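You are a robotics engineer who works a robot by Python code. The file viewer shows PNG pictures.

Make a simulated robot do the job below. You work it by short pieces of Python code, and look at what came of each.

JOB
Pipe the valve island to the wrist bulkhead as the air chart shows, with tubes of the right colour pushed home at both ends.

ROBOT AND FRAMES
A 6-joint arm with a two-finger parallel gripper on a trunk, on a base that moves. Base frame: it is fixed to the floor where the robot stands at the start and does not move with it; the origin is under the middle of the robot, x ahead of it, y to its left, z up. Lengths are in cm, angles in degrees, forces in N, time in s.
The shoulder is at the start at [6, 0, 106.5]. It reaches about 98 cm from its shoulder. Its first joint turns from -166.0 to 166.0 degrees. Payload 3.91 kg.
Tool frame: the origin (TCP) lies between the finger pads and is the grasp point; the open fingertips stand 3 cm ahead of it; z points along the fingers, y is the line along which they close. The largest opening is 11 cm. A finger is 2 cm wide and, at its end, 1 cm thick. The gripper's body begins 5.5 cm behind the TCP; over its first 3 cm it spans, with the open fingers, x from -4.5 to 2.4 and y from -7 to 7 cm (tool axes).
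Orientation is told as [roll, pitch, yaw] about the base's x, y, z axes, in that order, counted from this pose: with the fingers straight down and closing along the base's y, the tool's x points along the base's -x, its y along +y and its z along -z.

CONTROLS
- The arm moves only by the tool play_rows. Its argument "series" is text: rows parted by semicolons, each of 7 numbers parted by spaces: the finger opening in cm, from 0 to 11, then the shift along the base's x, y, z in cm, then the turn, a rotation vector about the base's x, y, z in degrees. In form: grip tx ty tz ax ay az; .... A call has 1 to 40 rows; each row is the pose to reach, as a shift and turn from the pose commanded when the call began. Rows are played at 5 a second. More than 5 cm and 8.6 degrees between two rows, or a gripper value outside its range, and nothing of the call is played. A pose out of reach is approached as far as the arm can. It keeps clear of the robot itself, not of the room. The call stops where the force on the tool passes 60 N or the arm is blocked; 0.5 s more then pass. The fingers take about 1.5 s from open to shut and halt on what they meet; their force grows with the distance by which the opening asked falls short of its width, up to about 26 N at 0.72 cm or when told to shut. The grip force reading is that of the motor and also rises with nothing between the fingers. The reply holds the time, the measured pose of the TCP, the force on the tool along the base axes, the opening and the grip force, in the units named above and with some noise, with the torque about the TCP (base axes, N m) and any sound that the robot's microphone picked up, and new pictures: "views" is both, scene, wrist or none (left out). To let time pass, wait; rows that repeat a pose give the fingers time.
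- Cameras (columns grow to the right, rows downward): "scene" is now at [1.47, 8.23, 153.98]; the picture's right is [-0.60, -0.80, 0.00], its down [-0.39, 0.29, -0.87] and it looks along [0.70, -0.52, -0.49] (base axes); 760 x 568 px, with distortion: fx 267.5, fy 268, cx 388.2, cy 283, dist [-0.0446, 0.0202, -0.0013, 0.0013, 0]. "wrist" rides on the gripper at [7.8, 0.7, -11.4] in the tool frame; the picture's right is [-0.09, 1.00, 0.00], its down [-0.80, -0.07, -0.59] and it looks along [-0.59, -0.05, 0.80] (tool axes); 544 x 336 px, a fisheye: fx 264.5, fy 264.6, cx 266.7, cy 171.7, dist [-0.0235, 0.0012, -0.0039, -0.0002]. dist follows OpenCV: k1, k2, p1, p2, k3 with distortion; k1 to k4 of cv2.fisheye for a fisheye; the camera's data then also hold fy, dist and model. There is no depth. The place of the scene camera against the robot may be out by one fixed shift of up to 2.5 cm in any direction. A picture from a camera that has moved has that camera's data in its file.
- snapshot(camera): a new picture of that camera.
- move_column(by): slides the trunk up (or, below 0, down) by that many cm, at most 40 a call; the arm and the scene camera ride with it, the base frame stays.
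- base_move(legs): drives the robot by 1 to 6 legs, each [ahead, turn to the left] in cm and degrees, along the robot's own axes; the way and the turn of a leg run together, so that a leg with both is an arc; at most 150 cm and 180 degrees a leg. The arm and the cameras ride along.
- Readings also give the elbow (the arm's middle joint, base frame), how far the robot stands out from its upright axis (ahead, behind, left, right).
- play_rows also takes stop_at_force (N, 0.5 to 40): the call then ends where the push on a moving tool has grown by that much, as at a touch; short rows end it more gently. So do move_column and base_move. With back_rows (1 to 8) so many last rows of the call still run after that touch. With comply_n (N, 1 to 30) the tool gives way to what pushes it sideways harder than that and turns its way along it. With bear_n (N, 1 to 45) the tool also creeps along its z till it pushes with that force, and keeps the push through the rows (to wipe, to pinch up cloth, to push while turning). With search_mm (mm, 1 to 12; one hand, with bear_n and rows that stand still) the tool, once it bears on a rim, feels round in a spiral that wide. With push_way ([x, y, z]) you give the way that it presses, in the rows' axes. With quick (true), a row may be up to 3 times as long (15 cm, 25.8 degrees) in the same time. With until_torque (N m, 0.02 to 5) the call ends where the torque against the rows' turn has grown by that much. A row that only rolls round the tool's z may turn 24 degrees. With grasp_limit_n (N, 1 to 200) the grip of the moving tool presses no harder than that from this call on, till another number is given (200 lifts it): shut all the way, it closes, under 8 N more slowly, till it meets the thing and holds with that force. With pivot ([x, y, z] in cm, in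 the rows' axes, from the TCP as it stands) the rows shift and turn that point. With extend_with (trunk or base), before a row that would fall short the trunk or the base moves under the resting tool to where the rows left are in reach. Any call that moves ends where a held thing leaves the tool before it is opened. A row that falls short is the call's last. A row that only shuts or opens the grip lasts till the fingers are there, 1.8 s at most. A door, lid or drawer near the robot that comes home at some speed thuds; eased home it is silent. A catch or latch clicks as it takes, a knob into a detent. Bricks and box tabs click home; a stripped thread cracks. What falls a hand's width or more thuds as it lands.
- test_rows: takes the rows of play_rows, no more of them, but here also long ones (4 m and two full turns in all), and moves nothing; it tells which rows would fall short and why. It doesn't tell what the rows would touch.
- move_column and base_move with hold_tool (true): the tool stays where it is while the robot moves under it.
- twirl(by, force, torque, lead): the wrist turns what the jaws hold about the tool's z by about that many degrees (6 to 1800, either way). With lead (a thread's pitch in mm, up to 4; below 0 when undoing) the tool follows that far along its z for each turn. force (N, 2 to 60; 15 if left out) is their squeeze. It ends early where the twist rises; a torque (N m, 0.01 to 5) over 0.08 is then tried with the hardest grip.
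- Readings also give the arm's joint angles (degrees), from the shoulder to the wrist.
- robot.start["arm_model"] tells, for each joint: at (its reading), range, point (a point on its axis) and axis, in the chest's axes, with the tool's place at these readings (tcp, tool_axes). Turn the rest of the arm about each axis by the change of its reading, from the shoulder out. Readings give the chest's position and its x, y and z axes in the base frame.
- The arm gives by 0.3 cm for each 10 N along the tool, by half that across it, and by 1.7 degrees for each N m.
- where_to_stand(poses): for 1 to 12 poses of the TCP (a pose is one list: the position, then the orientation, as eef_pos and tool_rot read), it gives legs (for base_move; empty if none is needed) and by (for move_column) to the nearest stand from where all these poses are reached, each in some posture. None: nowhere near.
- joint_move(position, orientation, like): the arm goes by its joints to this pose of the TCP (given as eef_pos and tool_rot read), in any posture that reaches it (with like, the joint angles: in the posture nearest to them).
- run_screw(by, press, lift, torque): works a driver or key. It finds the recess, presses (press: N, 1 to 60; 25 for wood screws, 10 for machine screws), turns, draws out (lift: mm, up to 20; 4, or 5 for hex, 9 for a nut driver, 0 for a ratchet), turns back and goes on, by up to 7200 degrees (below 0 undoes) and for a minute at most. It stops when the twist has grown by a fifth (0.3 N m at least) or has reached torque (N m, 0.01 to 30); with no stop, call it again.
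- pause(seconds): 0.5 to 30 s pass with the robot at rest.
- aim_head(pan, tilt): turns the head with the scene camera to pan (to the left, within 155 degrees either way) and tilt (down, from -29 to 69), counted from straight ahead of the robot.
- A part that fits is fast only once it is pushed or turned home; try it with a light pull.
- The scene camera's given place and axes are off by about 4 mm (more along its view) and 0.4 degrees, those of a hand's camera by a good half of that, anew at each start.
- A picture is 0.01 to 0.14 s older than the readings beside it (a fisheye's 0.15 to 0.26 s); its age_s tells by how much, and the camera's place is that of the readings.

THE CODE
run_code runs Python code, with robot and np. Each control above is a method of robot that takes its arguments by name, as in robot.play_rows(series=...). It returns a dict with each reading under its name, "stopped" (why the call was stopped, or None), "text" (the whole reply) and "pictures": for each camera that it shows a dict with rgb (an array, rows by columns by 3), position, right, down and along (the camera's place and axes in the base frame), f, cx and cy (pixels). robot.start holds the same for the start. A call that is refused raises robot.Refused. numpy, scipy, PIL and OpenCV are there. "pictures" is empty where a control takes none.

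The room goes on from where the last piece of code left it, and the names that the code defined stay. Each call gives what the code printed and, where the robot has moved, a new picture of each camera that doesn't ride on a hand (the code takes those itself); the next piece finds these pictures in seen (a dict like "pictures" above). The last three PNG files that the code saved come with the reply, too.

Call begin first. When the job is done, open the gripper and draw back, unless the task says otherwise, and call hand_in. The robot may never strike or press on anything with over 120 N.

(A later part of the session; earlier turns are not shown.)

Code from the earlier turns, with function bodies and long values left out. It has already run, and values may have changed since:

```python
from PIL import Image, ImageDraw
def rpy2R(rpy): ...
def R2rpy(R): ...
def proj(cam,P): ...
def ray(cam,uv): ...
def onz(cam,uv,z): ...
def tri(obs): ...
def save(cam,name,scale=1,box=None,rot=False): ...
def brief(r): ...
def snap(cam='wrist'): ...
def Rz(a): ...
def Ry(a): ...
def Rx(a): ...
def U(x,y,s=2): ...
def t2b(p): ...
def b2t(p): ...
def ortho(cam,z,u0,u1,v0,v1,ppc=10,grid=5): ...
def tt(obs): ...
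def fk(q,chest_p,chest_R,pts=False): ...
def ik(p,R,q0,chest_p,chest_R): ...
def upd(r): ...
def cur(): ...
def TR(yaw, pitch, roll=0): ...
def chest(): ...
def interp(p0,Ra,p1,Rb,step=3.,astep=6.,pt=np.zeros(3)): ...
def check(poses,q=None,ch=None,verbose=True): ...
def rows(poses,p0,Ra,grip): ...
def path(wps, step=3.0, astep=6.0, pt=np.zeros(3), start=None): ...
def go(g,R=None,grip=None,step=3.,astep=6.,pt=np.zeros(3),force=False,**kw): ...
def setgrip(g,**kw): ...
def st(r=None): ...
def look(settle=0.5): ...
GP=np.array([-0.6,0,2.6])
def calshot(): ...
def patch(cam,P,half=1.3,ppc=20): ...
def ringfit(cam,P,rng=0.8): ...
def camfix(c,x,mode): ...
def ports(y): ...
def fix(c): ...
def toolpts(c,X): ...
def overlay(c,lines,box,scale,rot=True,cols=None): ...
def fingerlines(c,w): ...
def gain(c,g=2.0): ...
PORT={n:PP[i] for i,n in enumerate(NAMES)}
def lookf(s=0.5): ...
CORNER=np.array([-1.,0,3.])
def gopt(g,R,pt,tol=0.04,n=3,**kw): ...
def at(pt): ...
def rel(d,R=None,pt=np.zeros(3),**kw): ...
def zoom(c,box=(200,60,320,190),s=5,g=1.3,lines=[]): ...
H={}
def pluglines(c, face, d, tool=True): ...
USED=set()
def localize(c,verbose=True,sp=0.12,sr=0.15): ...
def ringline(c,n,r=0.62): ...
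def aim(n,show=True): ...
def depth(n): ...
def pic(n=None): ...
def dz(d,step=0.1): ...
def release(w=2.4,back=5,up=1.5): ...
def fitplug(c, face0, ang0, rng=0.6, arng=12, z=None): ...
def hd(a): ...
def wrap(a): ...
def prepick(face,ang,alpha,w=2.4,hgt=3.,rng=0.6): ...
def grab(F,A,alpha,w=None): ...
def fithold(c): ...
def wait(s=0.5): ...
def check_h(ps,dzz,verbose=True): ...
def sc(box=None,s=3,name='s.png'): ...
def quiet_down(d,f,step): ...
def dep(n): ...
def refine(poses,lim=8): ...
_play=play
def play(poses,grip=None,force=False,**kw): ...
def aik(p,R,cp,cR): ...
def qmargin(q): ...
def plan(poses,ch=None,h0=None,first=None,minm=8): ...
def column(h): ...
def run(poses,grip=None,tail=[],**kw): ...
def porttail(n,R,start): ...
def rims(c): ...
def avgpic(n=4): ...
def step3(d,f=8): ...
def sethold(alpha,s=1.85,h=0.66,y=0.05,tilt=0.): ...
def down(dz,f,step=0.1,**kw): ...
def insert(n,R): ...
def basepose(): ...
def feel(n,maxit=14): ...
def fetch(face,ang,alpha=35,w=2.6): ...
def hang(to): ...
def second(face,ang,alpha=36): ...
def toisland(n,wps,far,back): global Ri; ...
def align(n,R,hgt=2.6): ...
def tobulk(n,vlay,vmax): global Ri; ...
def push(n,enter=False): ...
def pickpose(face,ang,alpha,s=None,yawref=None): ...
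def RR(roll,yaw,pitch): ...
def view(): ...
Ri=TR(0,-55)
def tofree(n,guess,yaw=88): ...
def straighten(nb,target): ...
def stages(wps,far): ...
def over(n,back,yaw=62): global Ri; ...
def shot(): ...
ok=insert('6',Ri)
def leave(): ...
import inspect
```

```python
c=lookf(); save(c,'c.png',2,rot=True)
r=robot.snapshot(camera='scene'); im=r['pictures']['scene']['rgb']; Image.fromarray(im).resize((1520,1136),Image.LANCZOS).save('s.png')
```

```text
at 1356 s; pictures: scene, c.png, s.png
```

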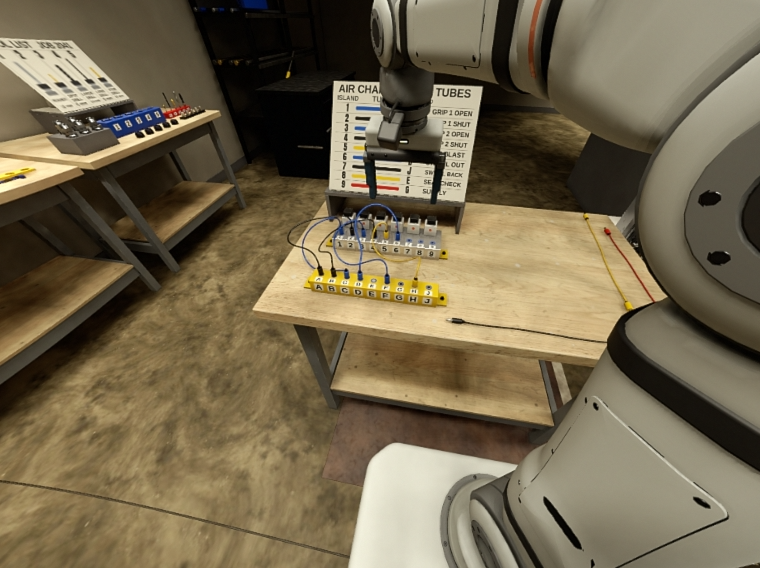

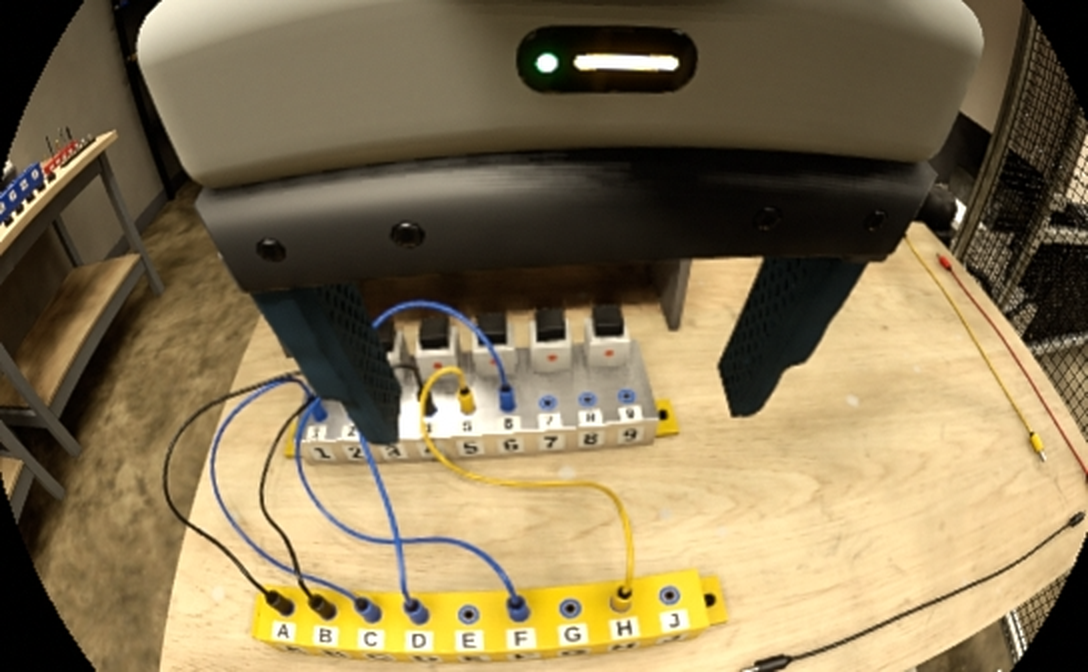

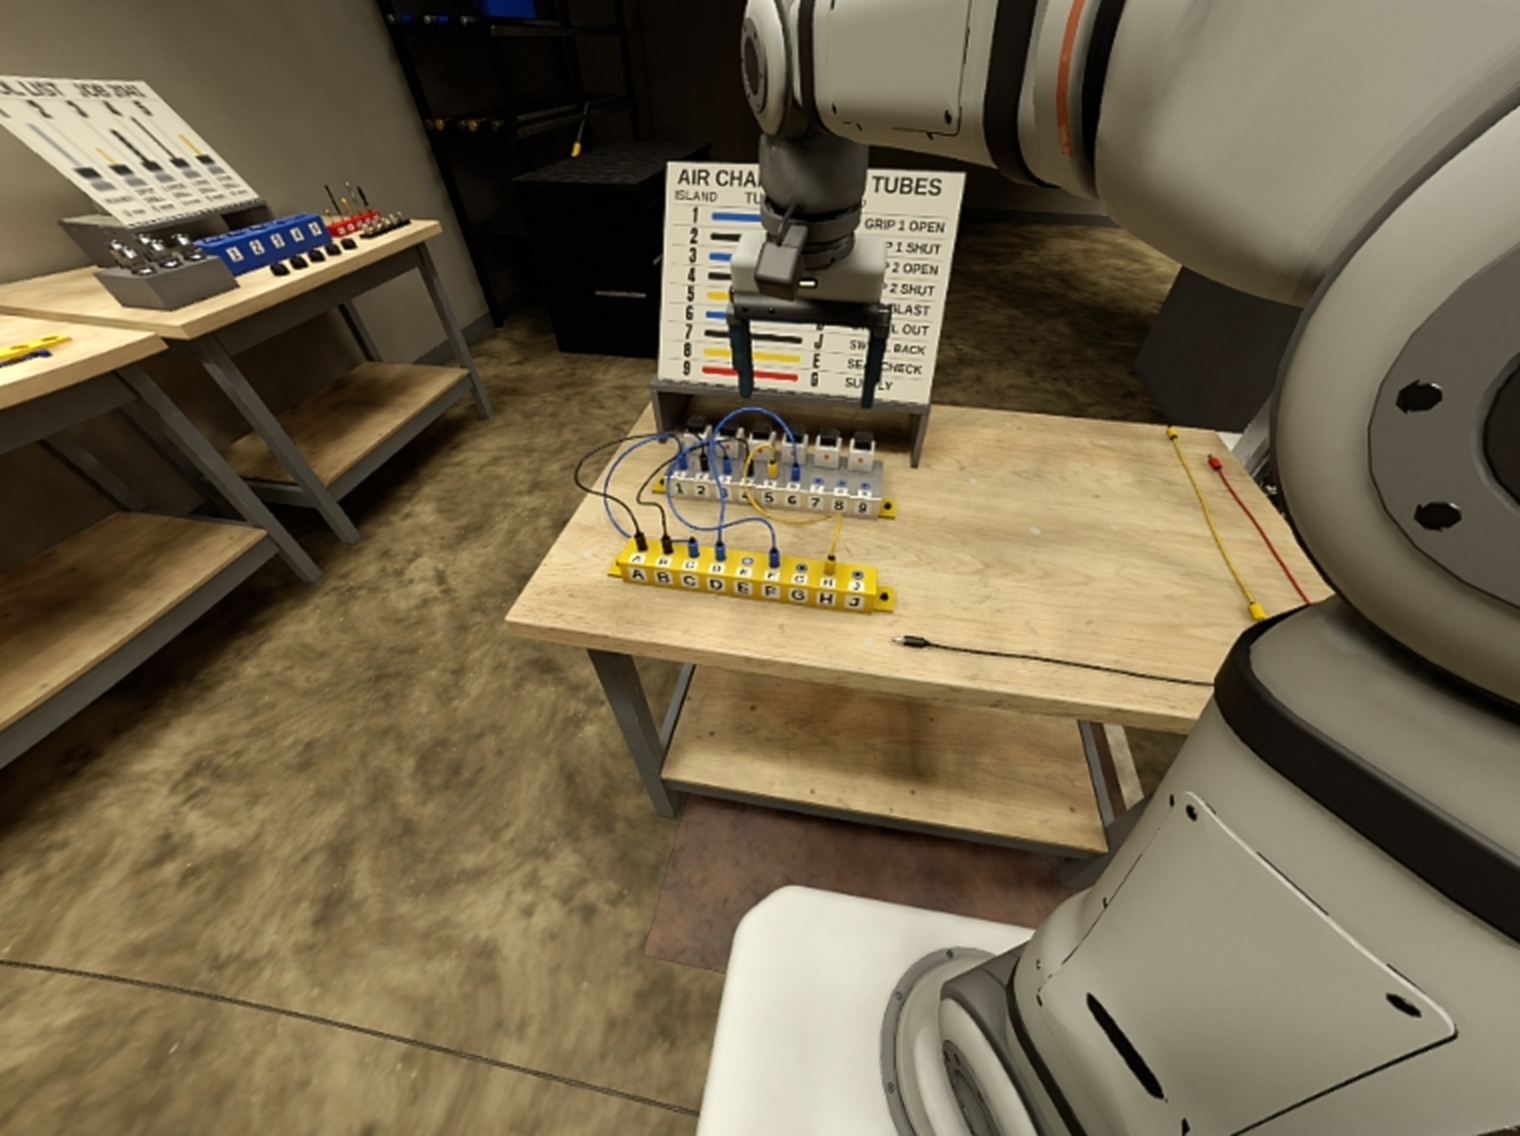

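```python
ok=fetch([51.2,-17.5],90); print(ok); st()
```

```text
plan [88] cost 0.3 margin 15
[ 51.541 -17.413  80.67 ] 90.41195844330598 264.02364811016497
plug face [ 51.4  -17.43  80.67] ang 89.6 score 273
plug face [ 51.44 -17.34  80.67] ang 90.1 score 253
touch z 80.04
t 1371.0 p [ 51.5  -20.07  83.13] rpy [  0.2  35.1 -90. ] F [0.2 0.5 0.3] T [-0.01  0.03 -0.02] w 1.17 26.5 q [10.1, 10.2, 0.0, 132.1, 44.6, 54.1, 47.8] stop None
hold s 1.73 (planned 1.89) score 274
hold s 1.73 (planned 1.73) score 312
True
t 1373.0 p [ 51.4  -20.1   86.09] rpy [  0.2  35.1 -90. ] F [0.2 0.1 0.2] T [ 0.01  0.   -0.01] w 1.17 26.0 q [10.0, 6.8, 0.0, 130.4, 42.3, 57.7, 52.1] stop None
at 1373 s; pictures: scene, a.png
```

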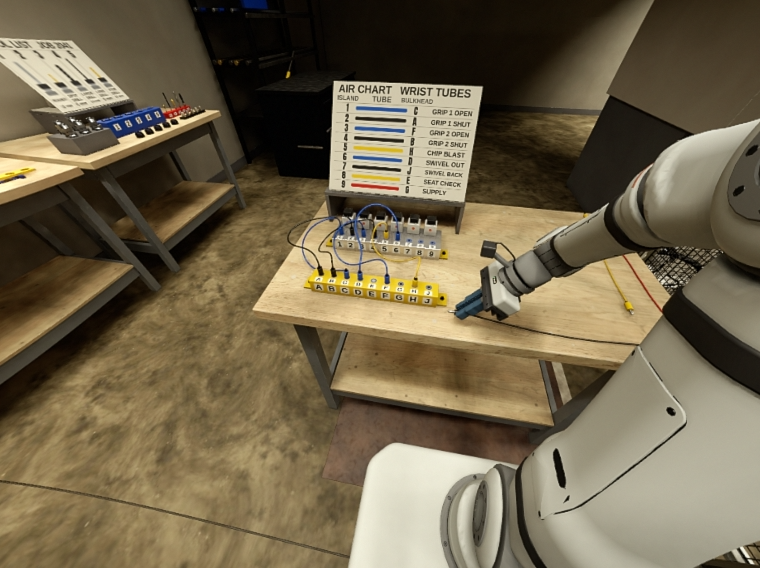

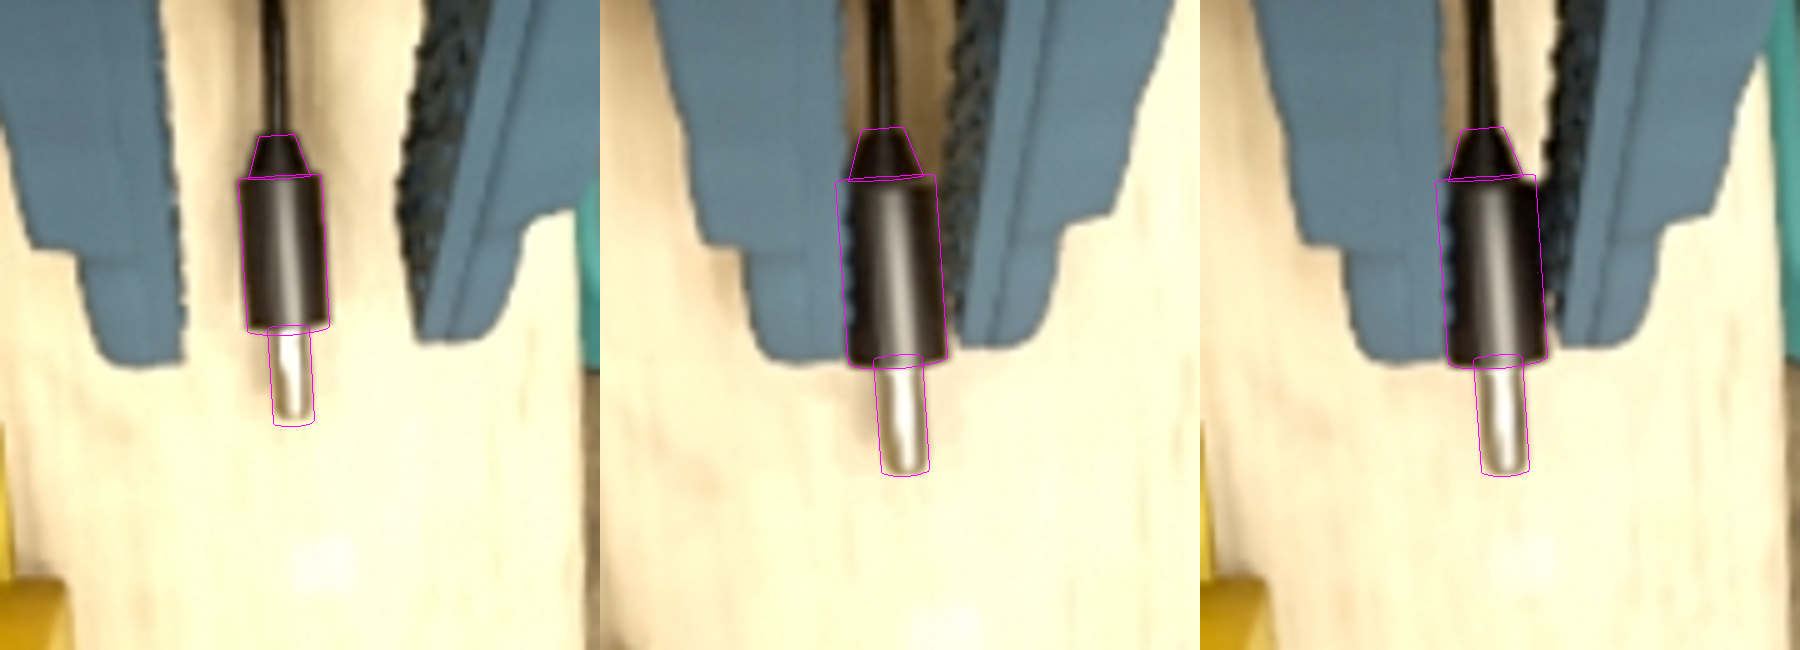

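```python
ps=path([([54,-20,92],TR(-90,28)),([57,-26,108],TR(-85,12)),([58,-35,125],TR(-70,-10))],1.5,4,H['tip']); run(ps); wait(1.5)
ps=path([([58,-36,125],TR(0,-10))],1.2,3,H['tip']); run(ps); wait(2); st()
c=lookf(); save(c,'b.png',2,rot=True)
```

```text
plan [88, 100] cost 3.5 margin 19
plan [100] cost 0.0 margin 22
t 1391.5 p [ 59.22 -36.18 129.59] rpy [ -0.1 -10.   -0.3] F [ 0.1  0.  -0.3] T [-0.01  0.02 -0.01] w 1.17 25.8 q [14.8, 2.5, 0.0, 78.5, 2.4, 89.2, -14.5] stop None
at 1392 s; pictures: scene, b.png
```

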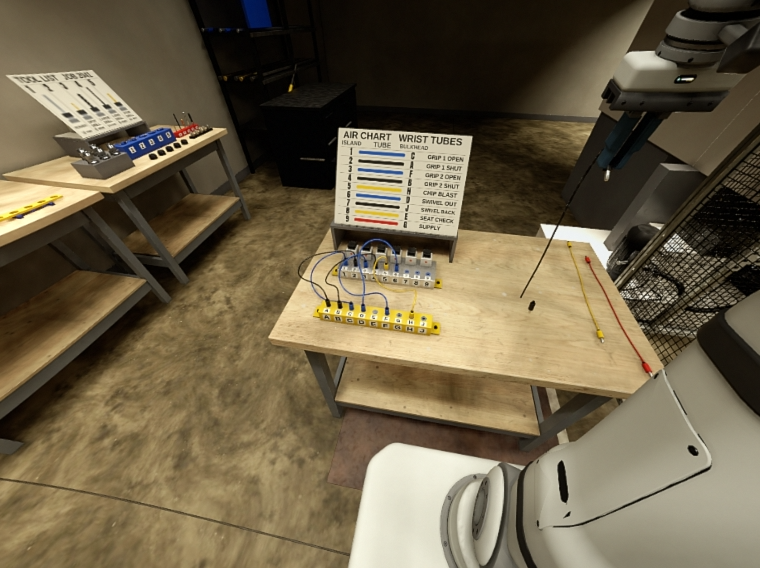

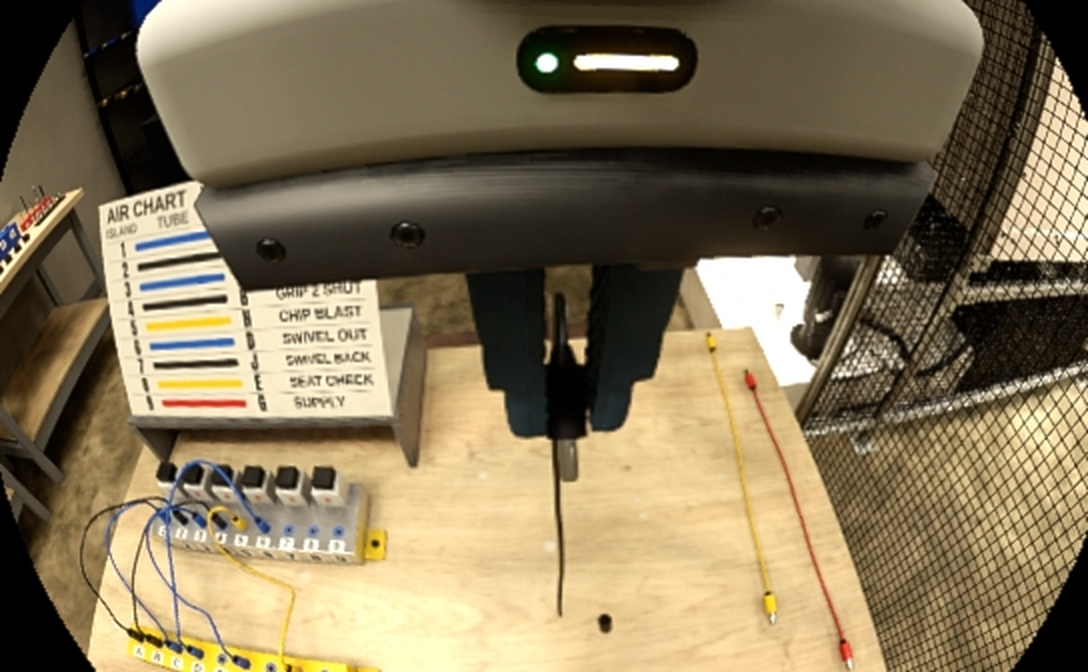

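```python
ims=[];ims2=[]
for i in range(4):
    c=lookf(); s=snap('scene')
    a=np.array(Image.fromarray(c['rgb']).rotate(180).crop((255,275,330,335)).resize((450,360),Image.LANCZOS))
    b=np.array(Image.fromarray(s['rgb']).crop((495,270,570,330)).resize((450,360),Image.LANCZOS))
    ims.append(np.vstack([a,b])); wait(0.7)
Image.fromarray(np.hstack(ims)).save('a.png'); st()
```

```text
t 1401.1 p [ 59.22 -36.18 129.59] rpy [ -0.1 -10.   -0.3] F [-0.1  0.  -0.2] T [-0.02  0.   -0.01] w 1.17 25.5 q [14.8, 2.5, 0.0, 78.5, 2.4, 89.2, -14.5] stop None
at 1401 s; pictures: scene, a.png
```

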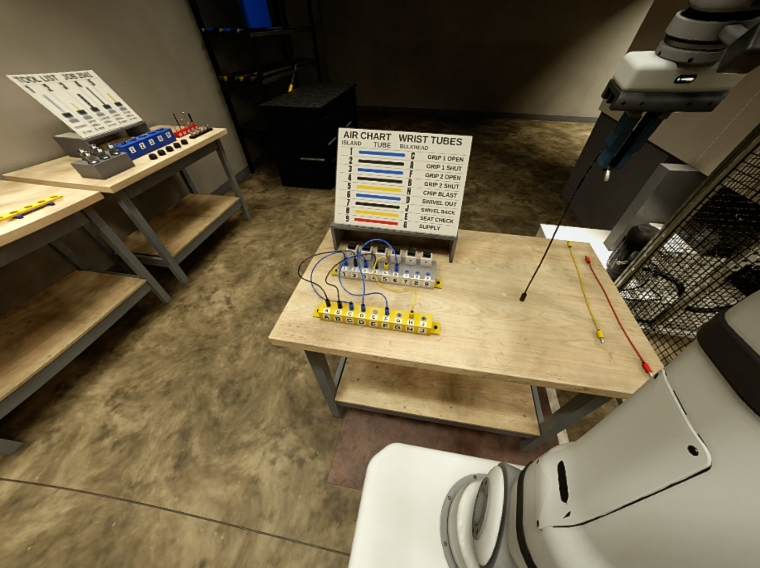

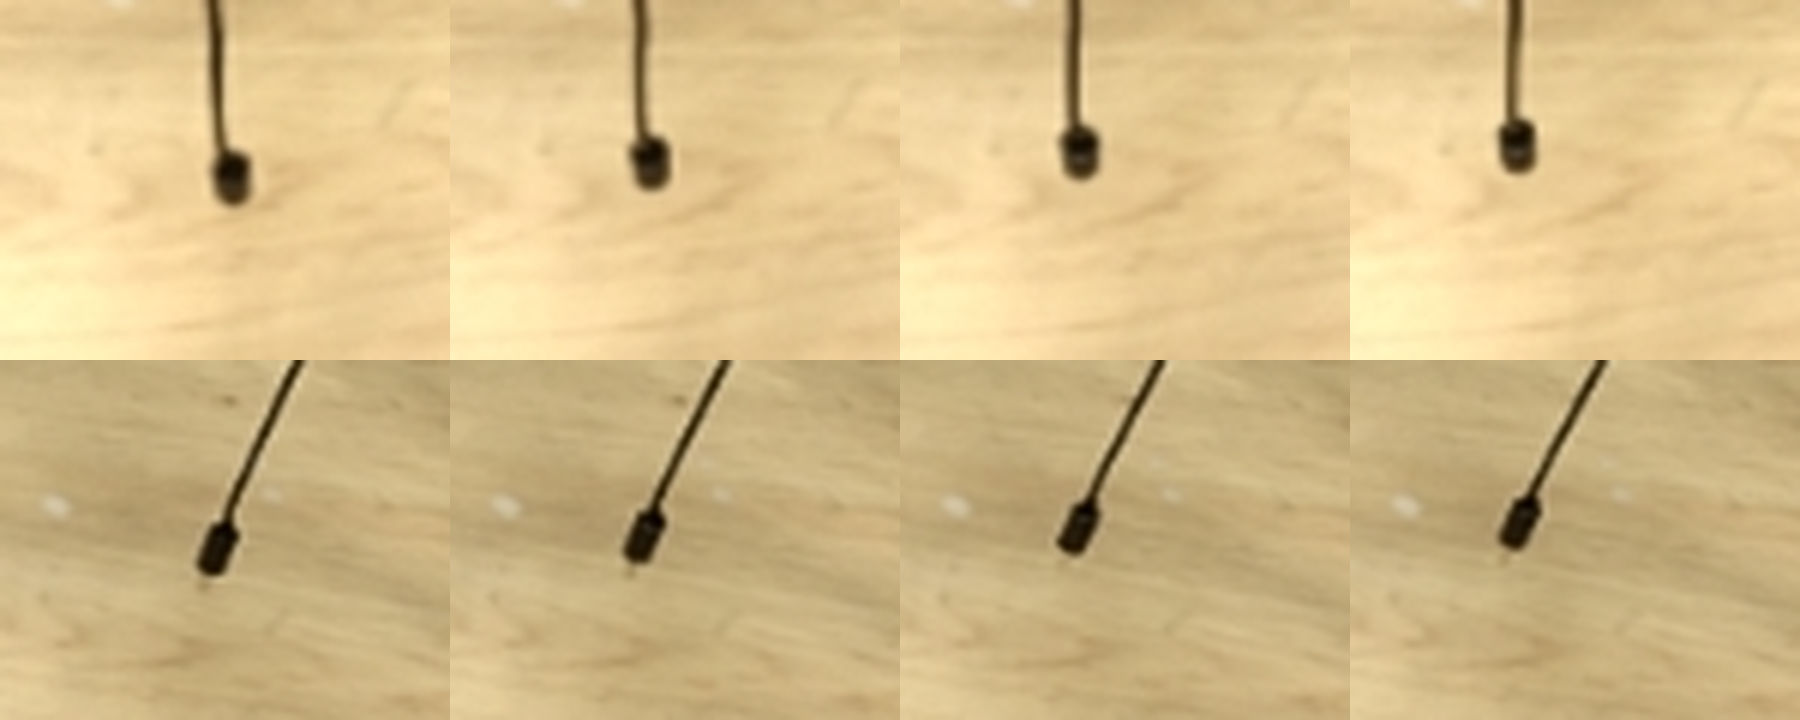

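```python
print(list(PORT.keys()),USED); wait(2)
tobulk('J',-36,-9)
```

```text
['1', '2', '3', '4', '5', '6', '7', '8', '9', 'A', 'B', 'C', 'D', 'E', 'F', 'G', 'H', 'J'] {'C', 'F', '6', '2', '4', 'D', 'B', '3', '1', 'A', '5', 'H'}
plan [100] cost 0.1 margin 19
plan [68] cost 4.0 margin 20
t 1421.2 p [ 55.2  -11.24  92.54] rpy [  0.4 -54.8  -0.2] F [ 0.   0.  -0.2] T [0.03 0.01 0.02] w 1.17 26.0 q [-31.7, -19.9, 0.0, 119.2, -42.9, 38.6, 55.7] stop None
rings EGJ corr [ 0.07  0.03  0.09 -0.01 -0.01  0.  ] rms px 0.03
tip - port [-0.07  0.04  4.49] axis [-0.003  0.004 -1.   ]
at 1422 s; pictures: scene, b.png, s.png
```

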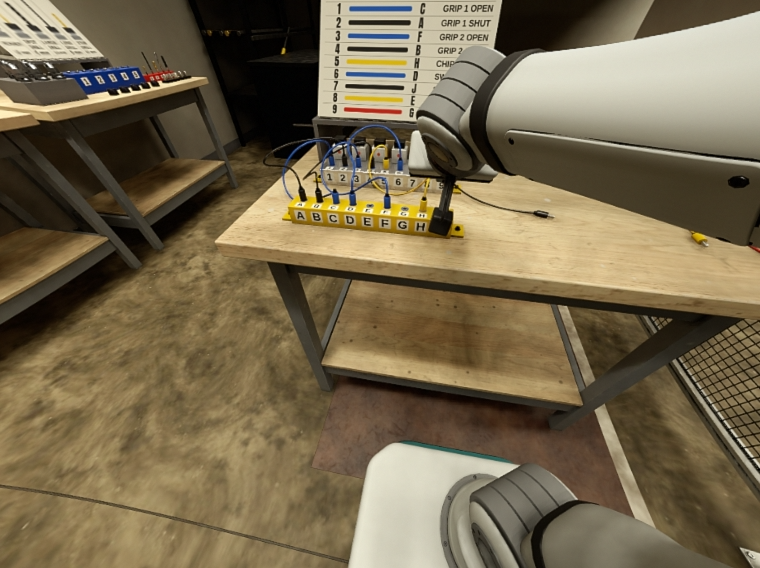

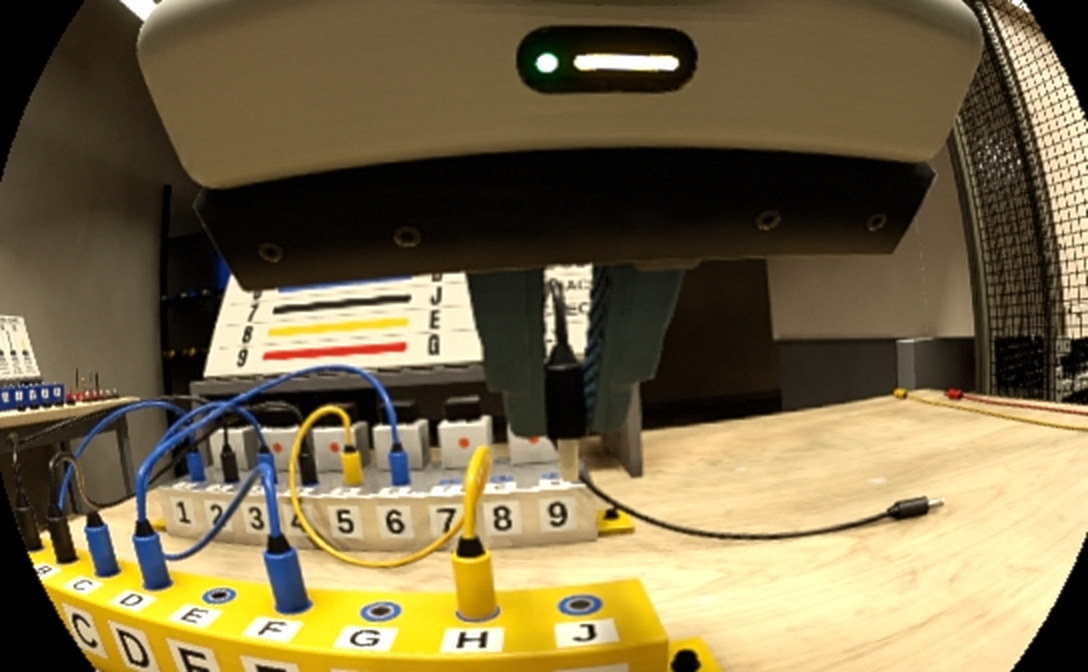

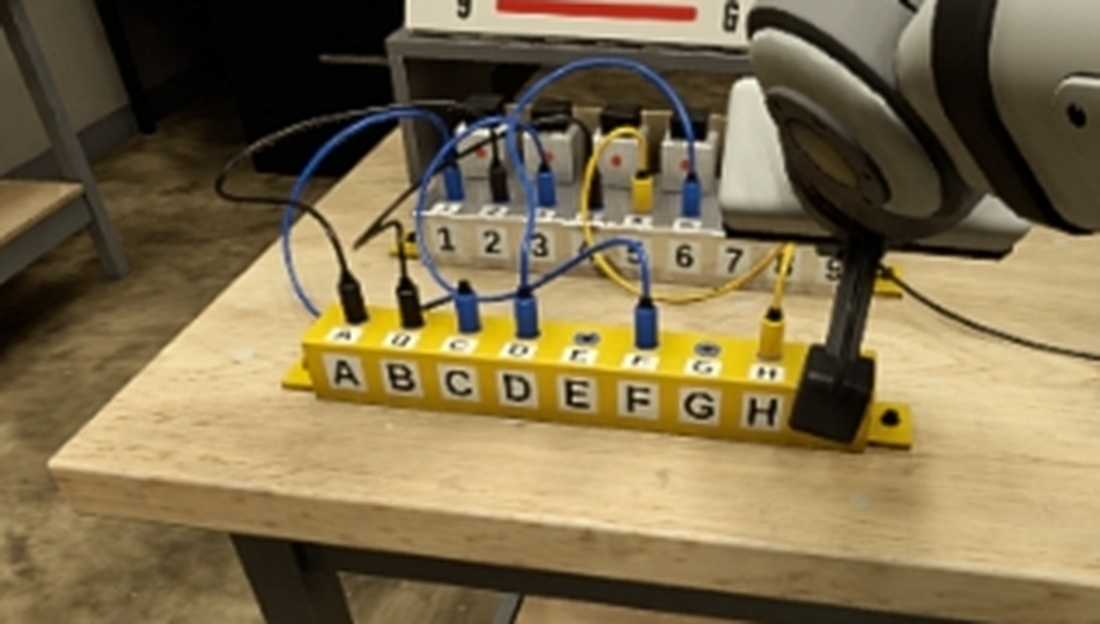

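```python
c=lookf(); fp=onz(c,U(926,505),80.67); print(fp)
ok=insert('J',Ri); print(ok)
```

```text
[[ 50.257 -54.958  80.67 ]]
rings EGJ corr [ 0.07  0.03  0.09 -0.01 -0.01  0.  ] rms px 0.03
tip - port [-0.07  0.04  4.49] axis [-0.003  0.004 -1.   ]
rings EGJ corr [ 0.12 -0.02  0.02 -0.02 -0.02 -0.01] rms px 0.05
err [ 0.06 -0.01  2.56]
above port [-0.04 -0.19  0.41] [-0.3 -0.3 -0.2]
touch True [] [ 0.8 -0.3 -0. ] [ 0.05 -0.05 -0.32]
 feel False [] [0.4 0.1 2.4] [ 0.12 -0.05 -0.33]
 feel False [] [0.9 0.2 4.8] [ 0.05 -0.12 -0.57]
 feel False [] [1.3 0.4 3. ] [ 0.14 -0.03 -0.61]
 feel False [] [-1.3 -0.3  3.3] [-0.01 -0.03 -0.78]
push False [] [ 1.3 -0.1  7.8] [ 0.13 -0.08 -0.88]
push False [] [ 1.7 -0.1 11.1] [ 0.11 -0.09 -0.94]
push False [] [-0.4 -0.9 13.6] [ 0.05 -0.23 -1.07]
push False ['heard: snap'] [-1.2 -1.1  9.6] [-0.02  0.03 -1.43]
seat False [] [-0.7 -0.9 14. ] [-0.    0.05 -1.43]
pull [-0.7  2.7 -4.3] moved 0.01
seated
True
at 1459 s; pictures: scene, a.png, b.png
```

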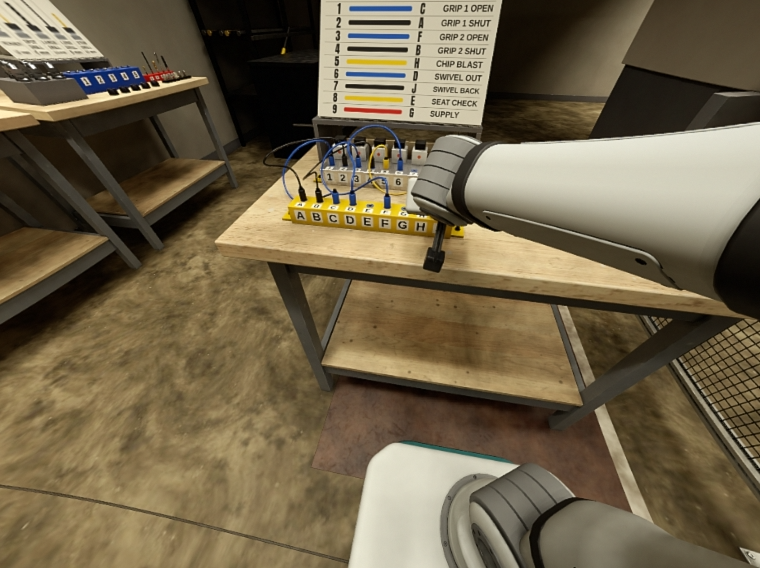

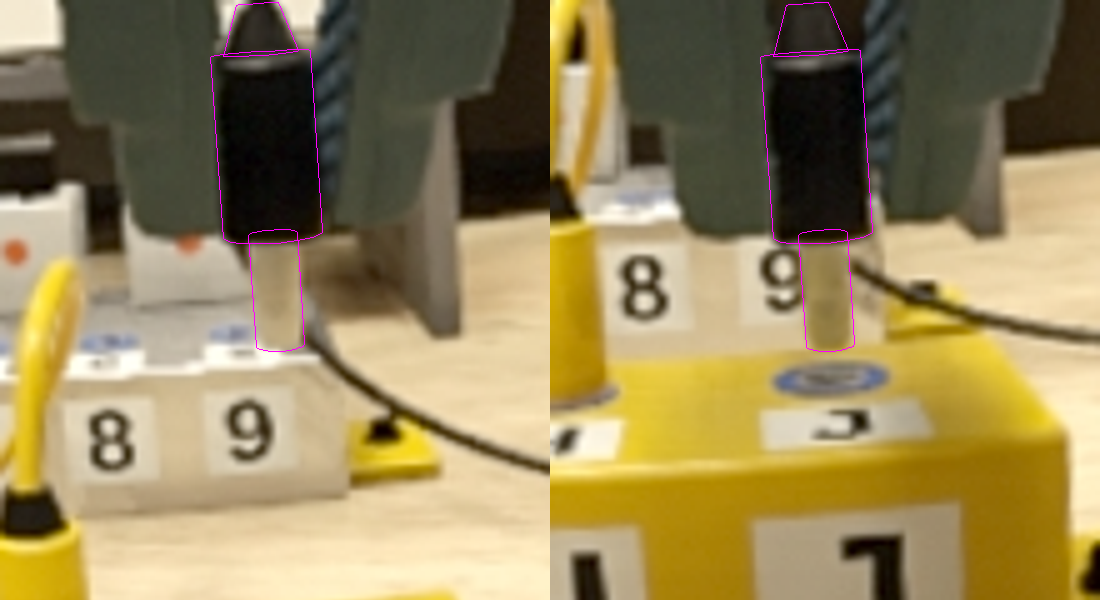

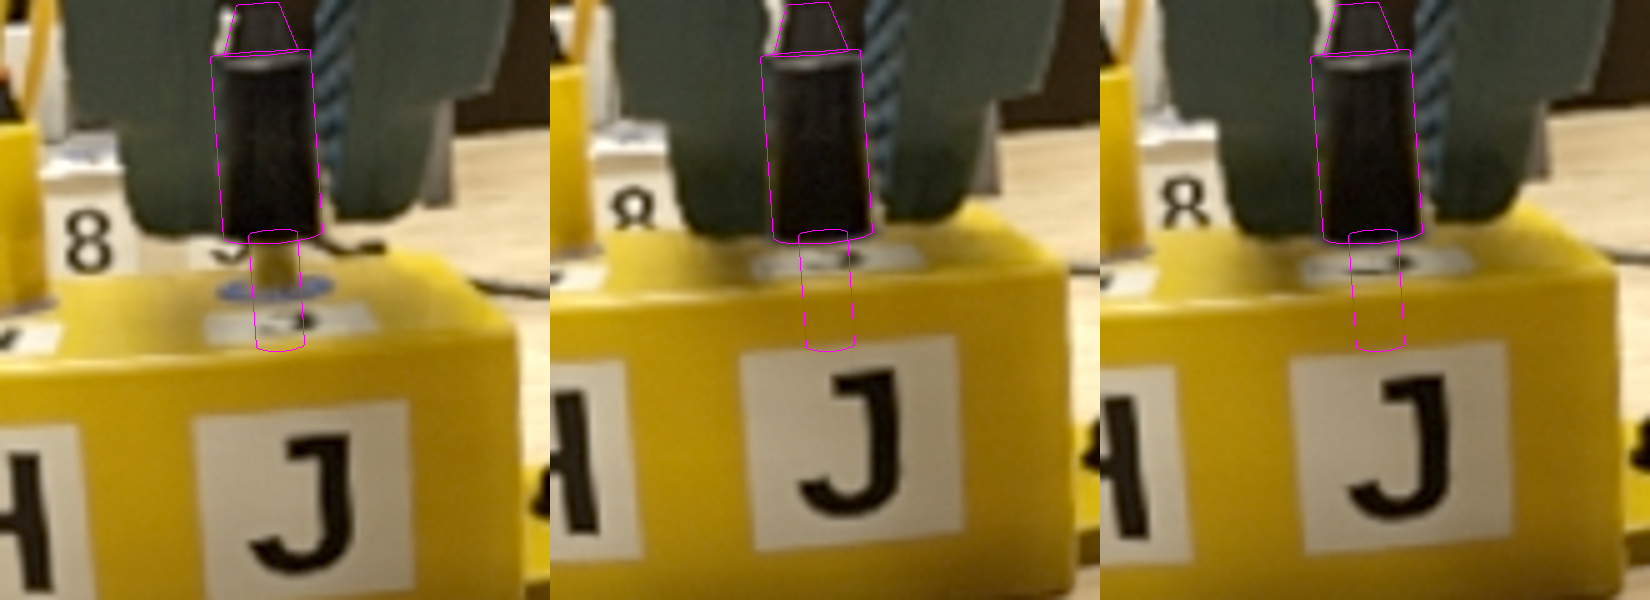

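```python
print(b2t(fp[0])); tofree('J',[66,-34]); c=lookf(); save(c,'b.png',2,rot=True)
```

```text
[ 66.321 -33.878  80.67 ]
t 1460.3 p [ 53.98 -11.25  87.55] rpy [ -0.2 -55.3   0. ] F [-0.9 -0.7 -0.8] T [-0.03 -0.   -0.02] w 2.04 0.0 q [-33.4, -20.6, 0.0, 127.6, -52.8, 34.8, 67.8] stop None
  >> out of reach, approached as far as the arm can: row 3 (row 3: the arm would meet the robot's body; short by 0.9 cm and 0.0 degrees)
  >> joints allow a turn about the tool's z of: [100.0, -240.0]
plan [68, 82] cost 3.4 margin 23
check ok True margin 3 maxstep 31 minpitch 23 end [ -2.  15.   0.  90. -26.  77. -80.]
Traceback (most recent call last):
  File "code93", line 4, in tofree
    ps=path([([52,vp,101],TR(0,-28)),([58,min(vp-8,(vp+guess[1])/2),104],TR(50,0)),([guess[0],guess[1],100],TR(yaw,15)),([guess[0],guess[1]+1,92],TR(yaw,25))],2.5,6,CORNER); run(ps,grip=4)
                                                                                                                                                                              ~~~^^^^^^^^^^^
  File "code53", line 10, in run
    r=play(poses[i:k],grip,**kw)
  File "code46", line 11, in play
    def play(poses,grip=None,force=False,**kw): return _play(refine(poses),grip,force,**kw)
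                                                       ~~~~~^^^^^^^^^^^^^^^^^^^^^^^^^^^^^^^
  File "code9", line 42, in play
    check(poses); raise RuntimeError('path check failed')
                  ^^^^^^^^^^^^^^^^^^^^^^^^^^^^^^^^^^^^^^^
RuntimeError: path check failed
at 1464 s; pictures: scene
```

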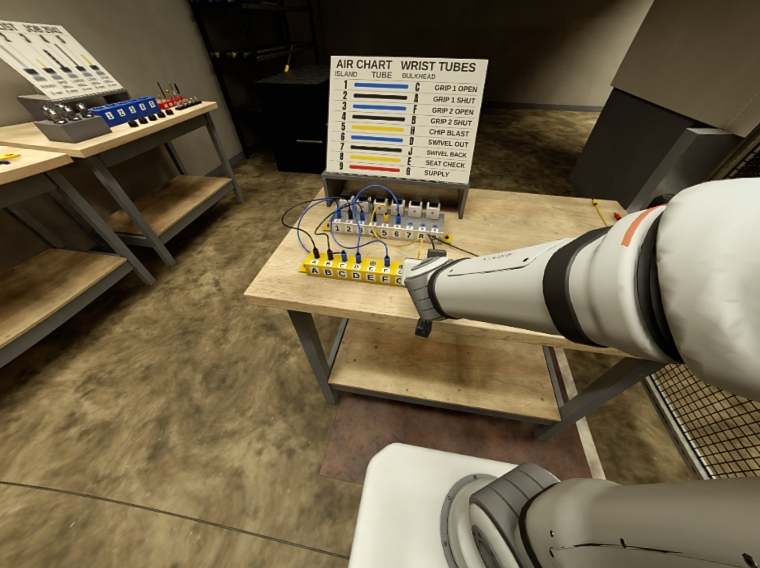

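```python
st(); print(chest()[0], at(CORNER))
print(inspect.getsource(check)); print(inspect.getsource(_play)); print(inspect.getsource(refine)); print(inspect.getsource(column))
ps=path([([54,-11.2,101],TR(0,-28)),([60,-22,104],TR(50,0)),([66,-34,100],TR(88,15)),([66,-33,92],TR(88,25))],2.5,6,CORNER)
print(plan(ps)); check(refine(ps))
c=lookf(); save(c,'b.png',2,rot=True)
```

```text
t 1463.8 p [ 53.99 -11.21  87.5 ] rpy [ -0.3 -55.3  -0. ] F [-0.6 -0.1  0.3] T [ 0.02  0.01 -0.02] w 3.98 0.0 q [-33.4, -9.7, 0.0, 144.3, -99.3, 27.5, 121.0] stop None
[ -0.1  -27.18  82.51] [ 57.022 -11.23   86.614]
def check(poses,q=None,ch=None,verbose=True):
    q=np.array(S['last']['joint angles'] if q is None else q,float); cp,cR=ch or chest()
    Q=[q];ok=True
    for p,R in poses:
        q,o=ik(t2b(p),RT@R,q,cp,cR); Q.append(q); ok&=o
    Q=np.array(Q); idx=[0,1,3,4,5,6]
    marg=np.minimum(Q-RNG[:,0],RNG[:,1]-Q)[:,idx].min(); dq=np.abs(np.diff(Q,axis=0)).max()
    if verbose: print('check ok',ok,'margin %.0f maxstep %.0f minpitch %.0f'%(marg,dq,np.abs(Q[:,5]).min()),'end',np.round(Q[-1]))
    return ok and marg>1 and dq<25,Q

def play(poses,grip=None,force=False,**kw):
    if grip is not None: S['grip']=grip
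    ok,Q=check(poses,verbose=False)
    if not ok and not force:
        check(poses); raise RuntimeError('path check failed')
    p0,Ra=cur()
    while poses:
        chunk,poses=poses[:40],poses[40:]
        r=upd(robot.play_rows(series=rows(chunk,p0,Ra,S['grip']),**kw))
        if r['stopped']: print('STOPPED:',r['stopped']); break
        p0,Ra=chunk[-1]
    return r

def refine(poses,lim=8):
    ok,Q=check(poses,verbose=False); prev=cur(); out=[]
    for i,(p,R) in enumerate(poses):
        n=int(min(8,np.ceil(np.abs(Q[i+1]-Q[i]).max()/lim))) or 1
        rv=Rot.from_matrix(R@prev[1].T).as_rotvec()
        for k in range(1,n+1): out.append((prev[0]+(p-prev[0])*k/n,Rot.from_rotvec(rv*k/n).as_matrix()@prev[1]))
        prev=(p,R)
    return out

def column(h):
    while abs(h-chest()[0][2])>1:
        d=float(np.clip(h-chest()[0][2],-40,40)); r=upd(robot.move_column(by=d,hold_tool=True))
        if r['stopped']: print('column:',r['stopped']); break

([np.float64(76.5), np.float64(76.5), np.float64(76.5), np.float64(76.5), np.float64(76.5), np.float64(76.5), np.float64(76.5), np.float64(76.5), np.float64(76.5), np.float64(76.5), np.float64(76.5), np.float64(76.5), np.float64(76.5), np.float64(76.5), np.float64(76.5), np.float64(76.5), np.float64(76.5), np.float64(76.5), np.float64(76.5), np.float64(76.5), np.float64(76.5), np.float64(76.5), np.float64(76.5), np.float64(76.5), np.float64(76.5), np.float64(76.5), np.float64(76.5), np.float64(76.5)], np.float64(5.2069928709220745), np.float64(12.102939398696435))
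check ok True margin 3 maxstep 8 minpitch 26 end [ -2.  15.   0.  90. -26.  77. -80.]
at 1464 s; pictures: scene, b.png
```

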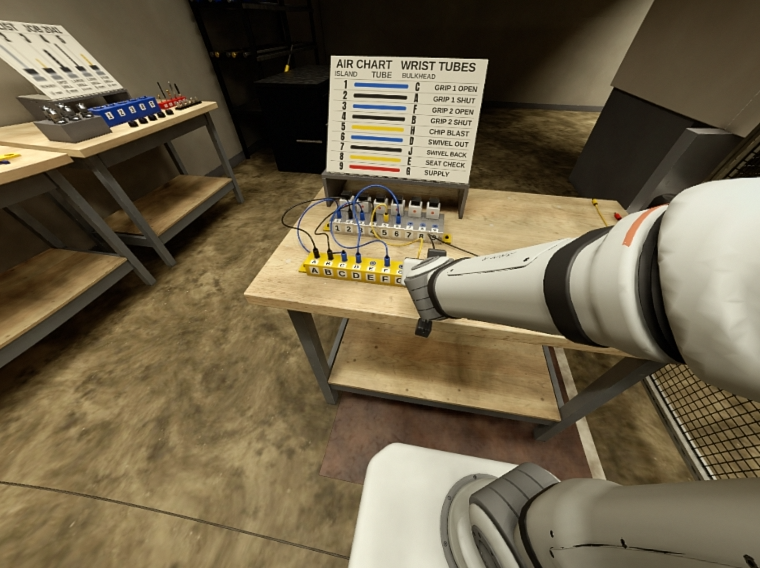

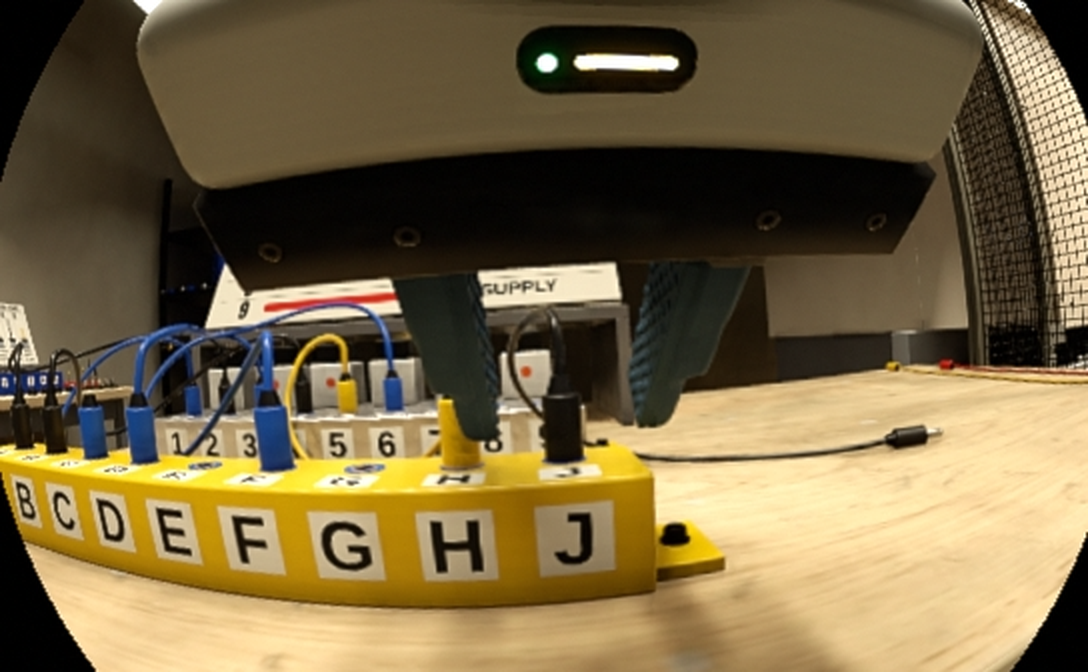

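```python
setgrip(2.8); column(76); st()
ps=path([(at(CORNER)+[-1.5,0,5],TR(0,-50)),([54,-11.2,101],TR(0,-28))],1.0,4,CORNER); print(plan(ps)[1:]); check(refine(ps))
r=play(ps,stop_at_force=6); st()
c=lookf(); save(c,'b.png',2,rot=True)
```

```text
t 1466.4 p [ 54.01 -11.24  87.69] rpy [ -0.2 -55.3   0. ] F [-0.9  0.2  0.3] T [-0.   -0.04 -0.02] w 2.76 0.1 q [-33.5, -16.1, 0.0, 138.0, -75.1, 28.1, 93.8] stop None
(np.float64(1.1001666316643652), np.float64(10.141098726718894))
check ok True margin 9 maxstep 6 minpitch 28 end [-28. -15.   0. 103. -14.  68.  31.]
t 1473.1 p [ 51.64 -11.25 103.22] rpy [ -0.5 -28.2   0.3] F [ 0.  -0.3  0. ] T [-0.    0.01 -0.05] w 2.76 0.1 q [-28.5, -14.8, 0.0, 102.4, -14.3, 67.9, 30.7] stop None
  >> joints allow a turn about the tool's z of: [140.0, -200.0]
at 1474 s; pictures: scene, b.png
```

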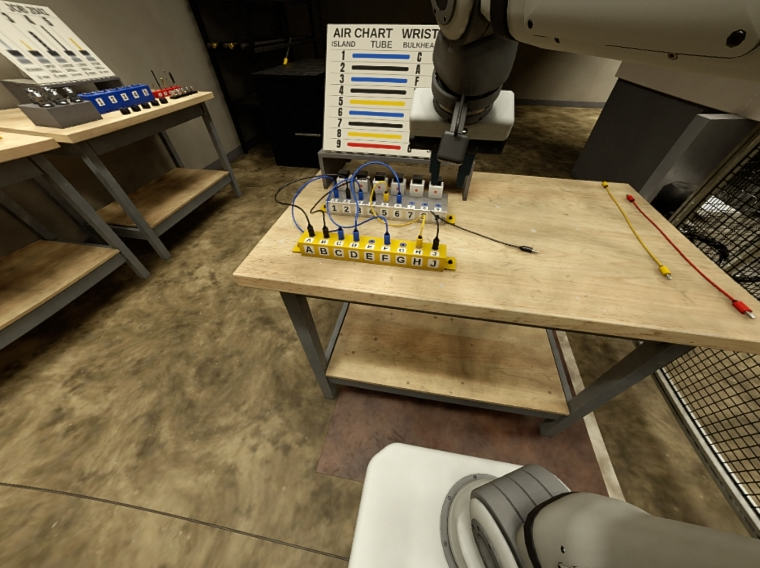

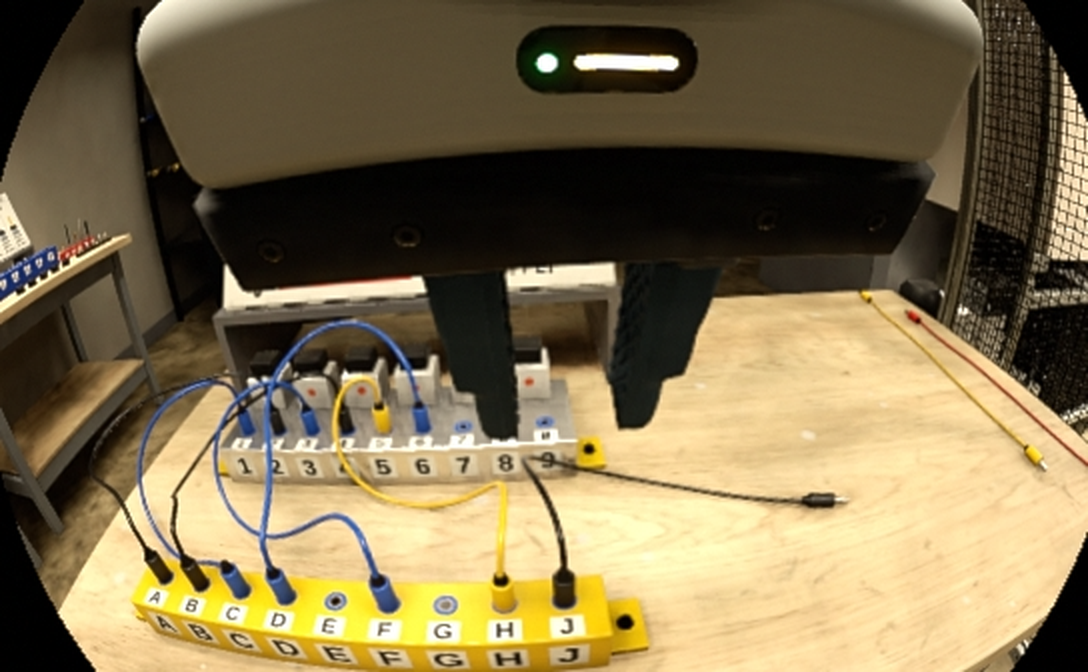

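```python
ps=path([([60,-22,104],TR(50,0)),([66,-34,100],TR(88,15)),([66,-33,92],TR(88,25))],2.5,6,CORNER); run(ps,grip=4)
c=lookf(); ortho(c,80.65,56,76,-46,-22,35,1).save('c.png')
```

```text
plan [76] cost 1.5 margin 12
at 1480 s; pictures: scene, c.png
```

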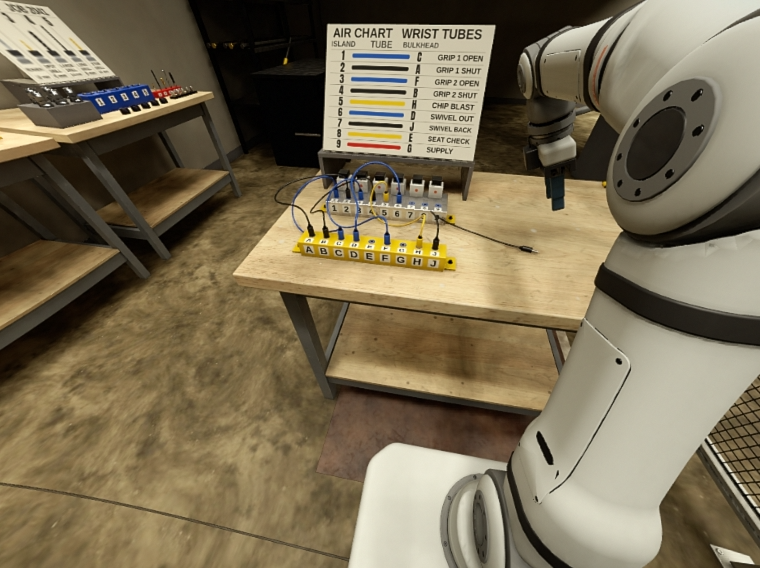

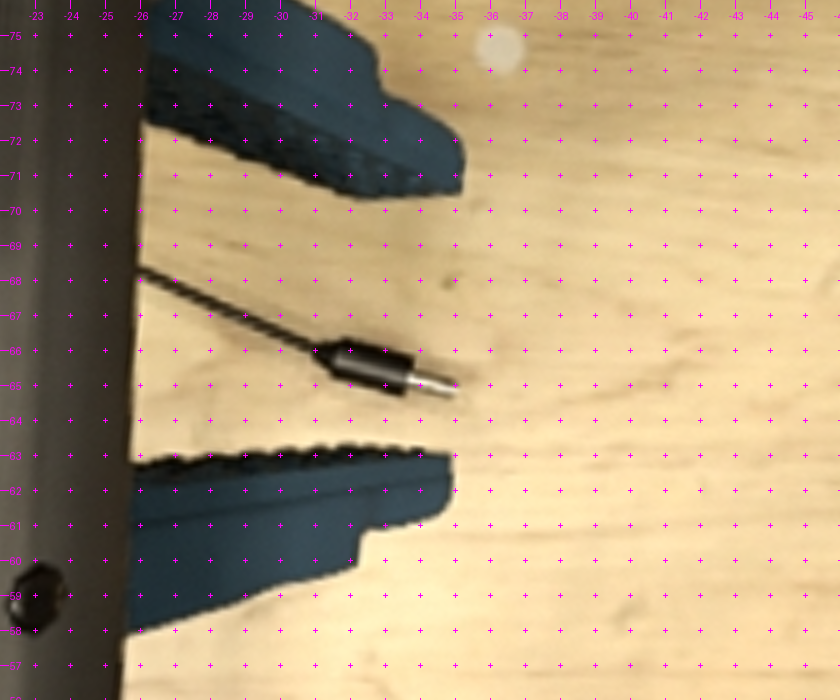

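```python
ok=second([65.25,-33.7],-105,36); print(ok); c=lookf(); save(c,'b.png',2,rot=True); sc()
```

```text
plug face [ 65.12 -33.66  80.67] ang -105.7 score 213
plug face [ 65.09 -33.67  80.67] ang -106.1 score 195
touch z 80.02
t 1490.4 p [ 66.02 -31.13  83.04] rpy [ 0.1 36.  74.3] F [0.7 0.1 0.8] T [-0.02 -0.05  0.02] w 1.17 26.5 q [-6.5, 22.8, 0.0, 92.0, -33.3, 82.1, -58.3] stop None
hold s 1.71 (planned 1.87) score 230
hold s 1.71 (planned 1.71) score 262
True
at 1493 s; pictures: scene, a.png, b.png, s.png
```

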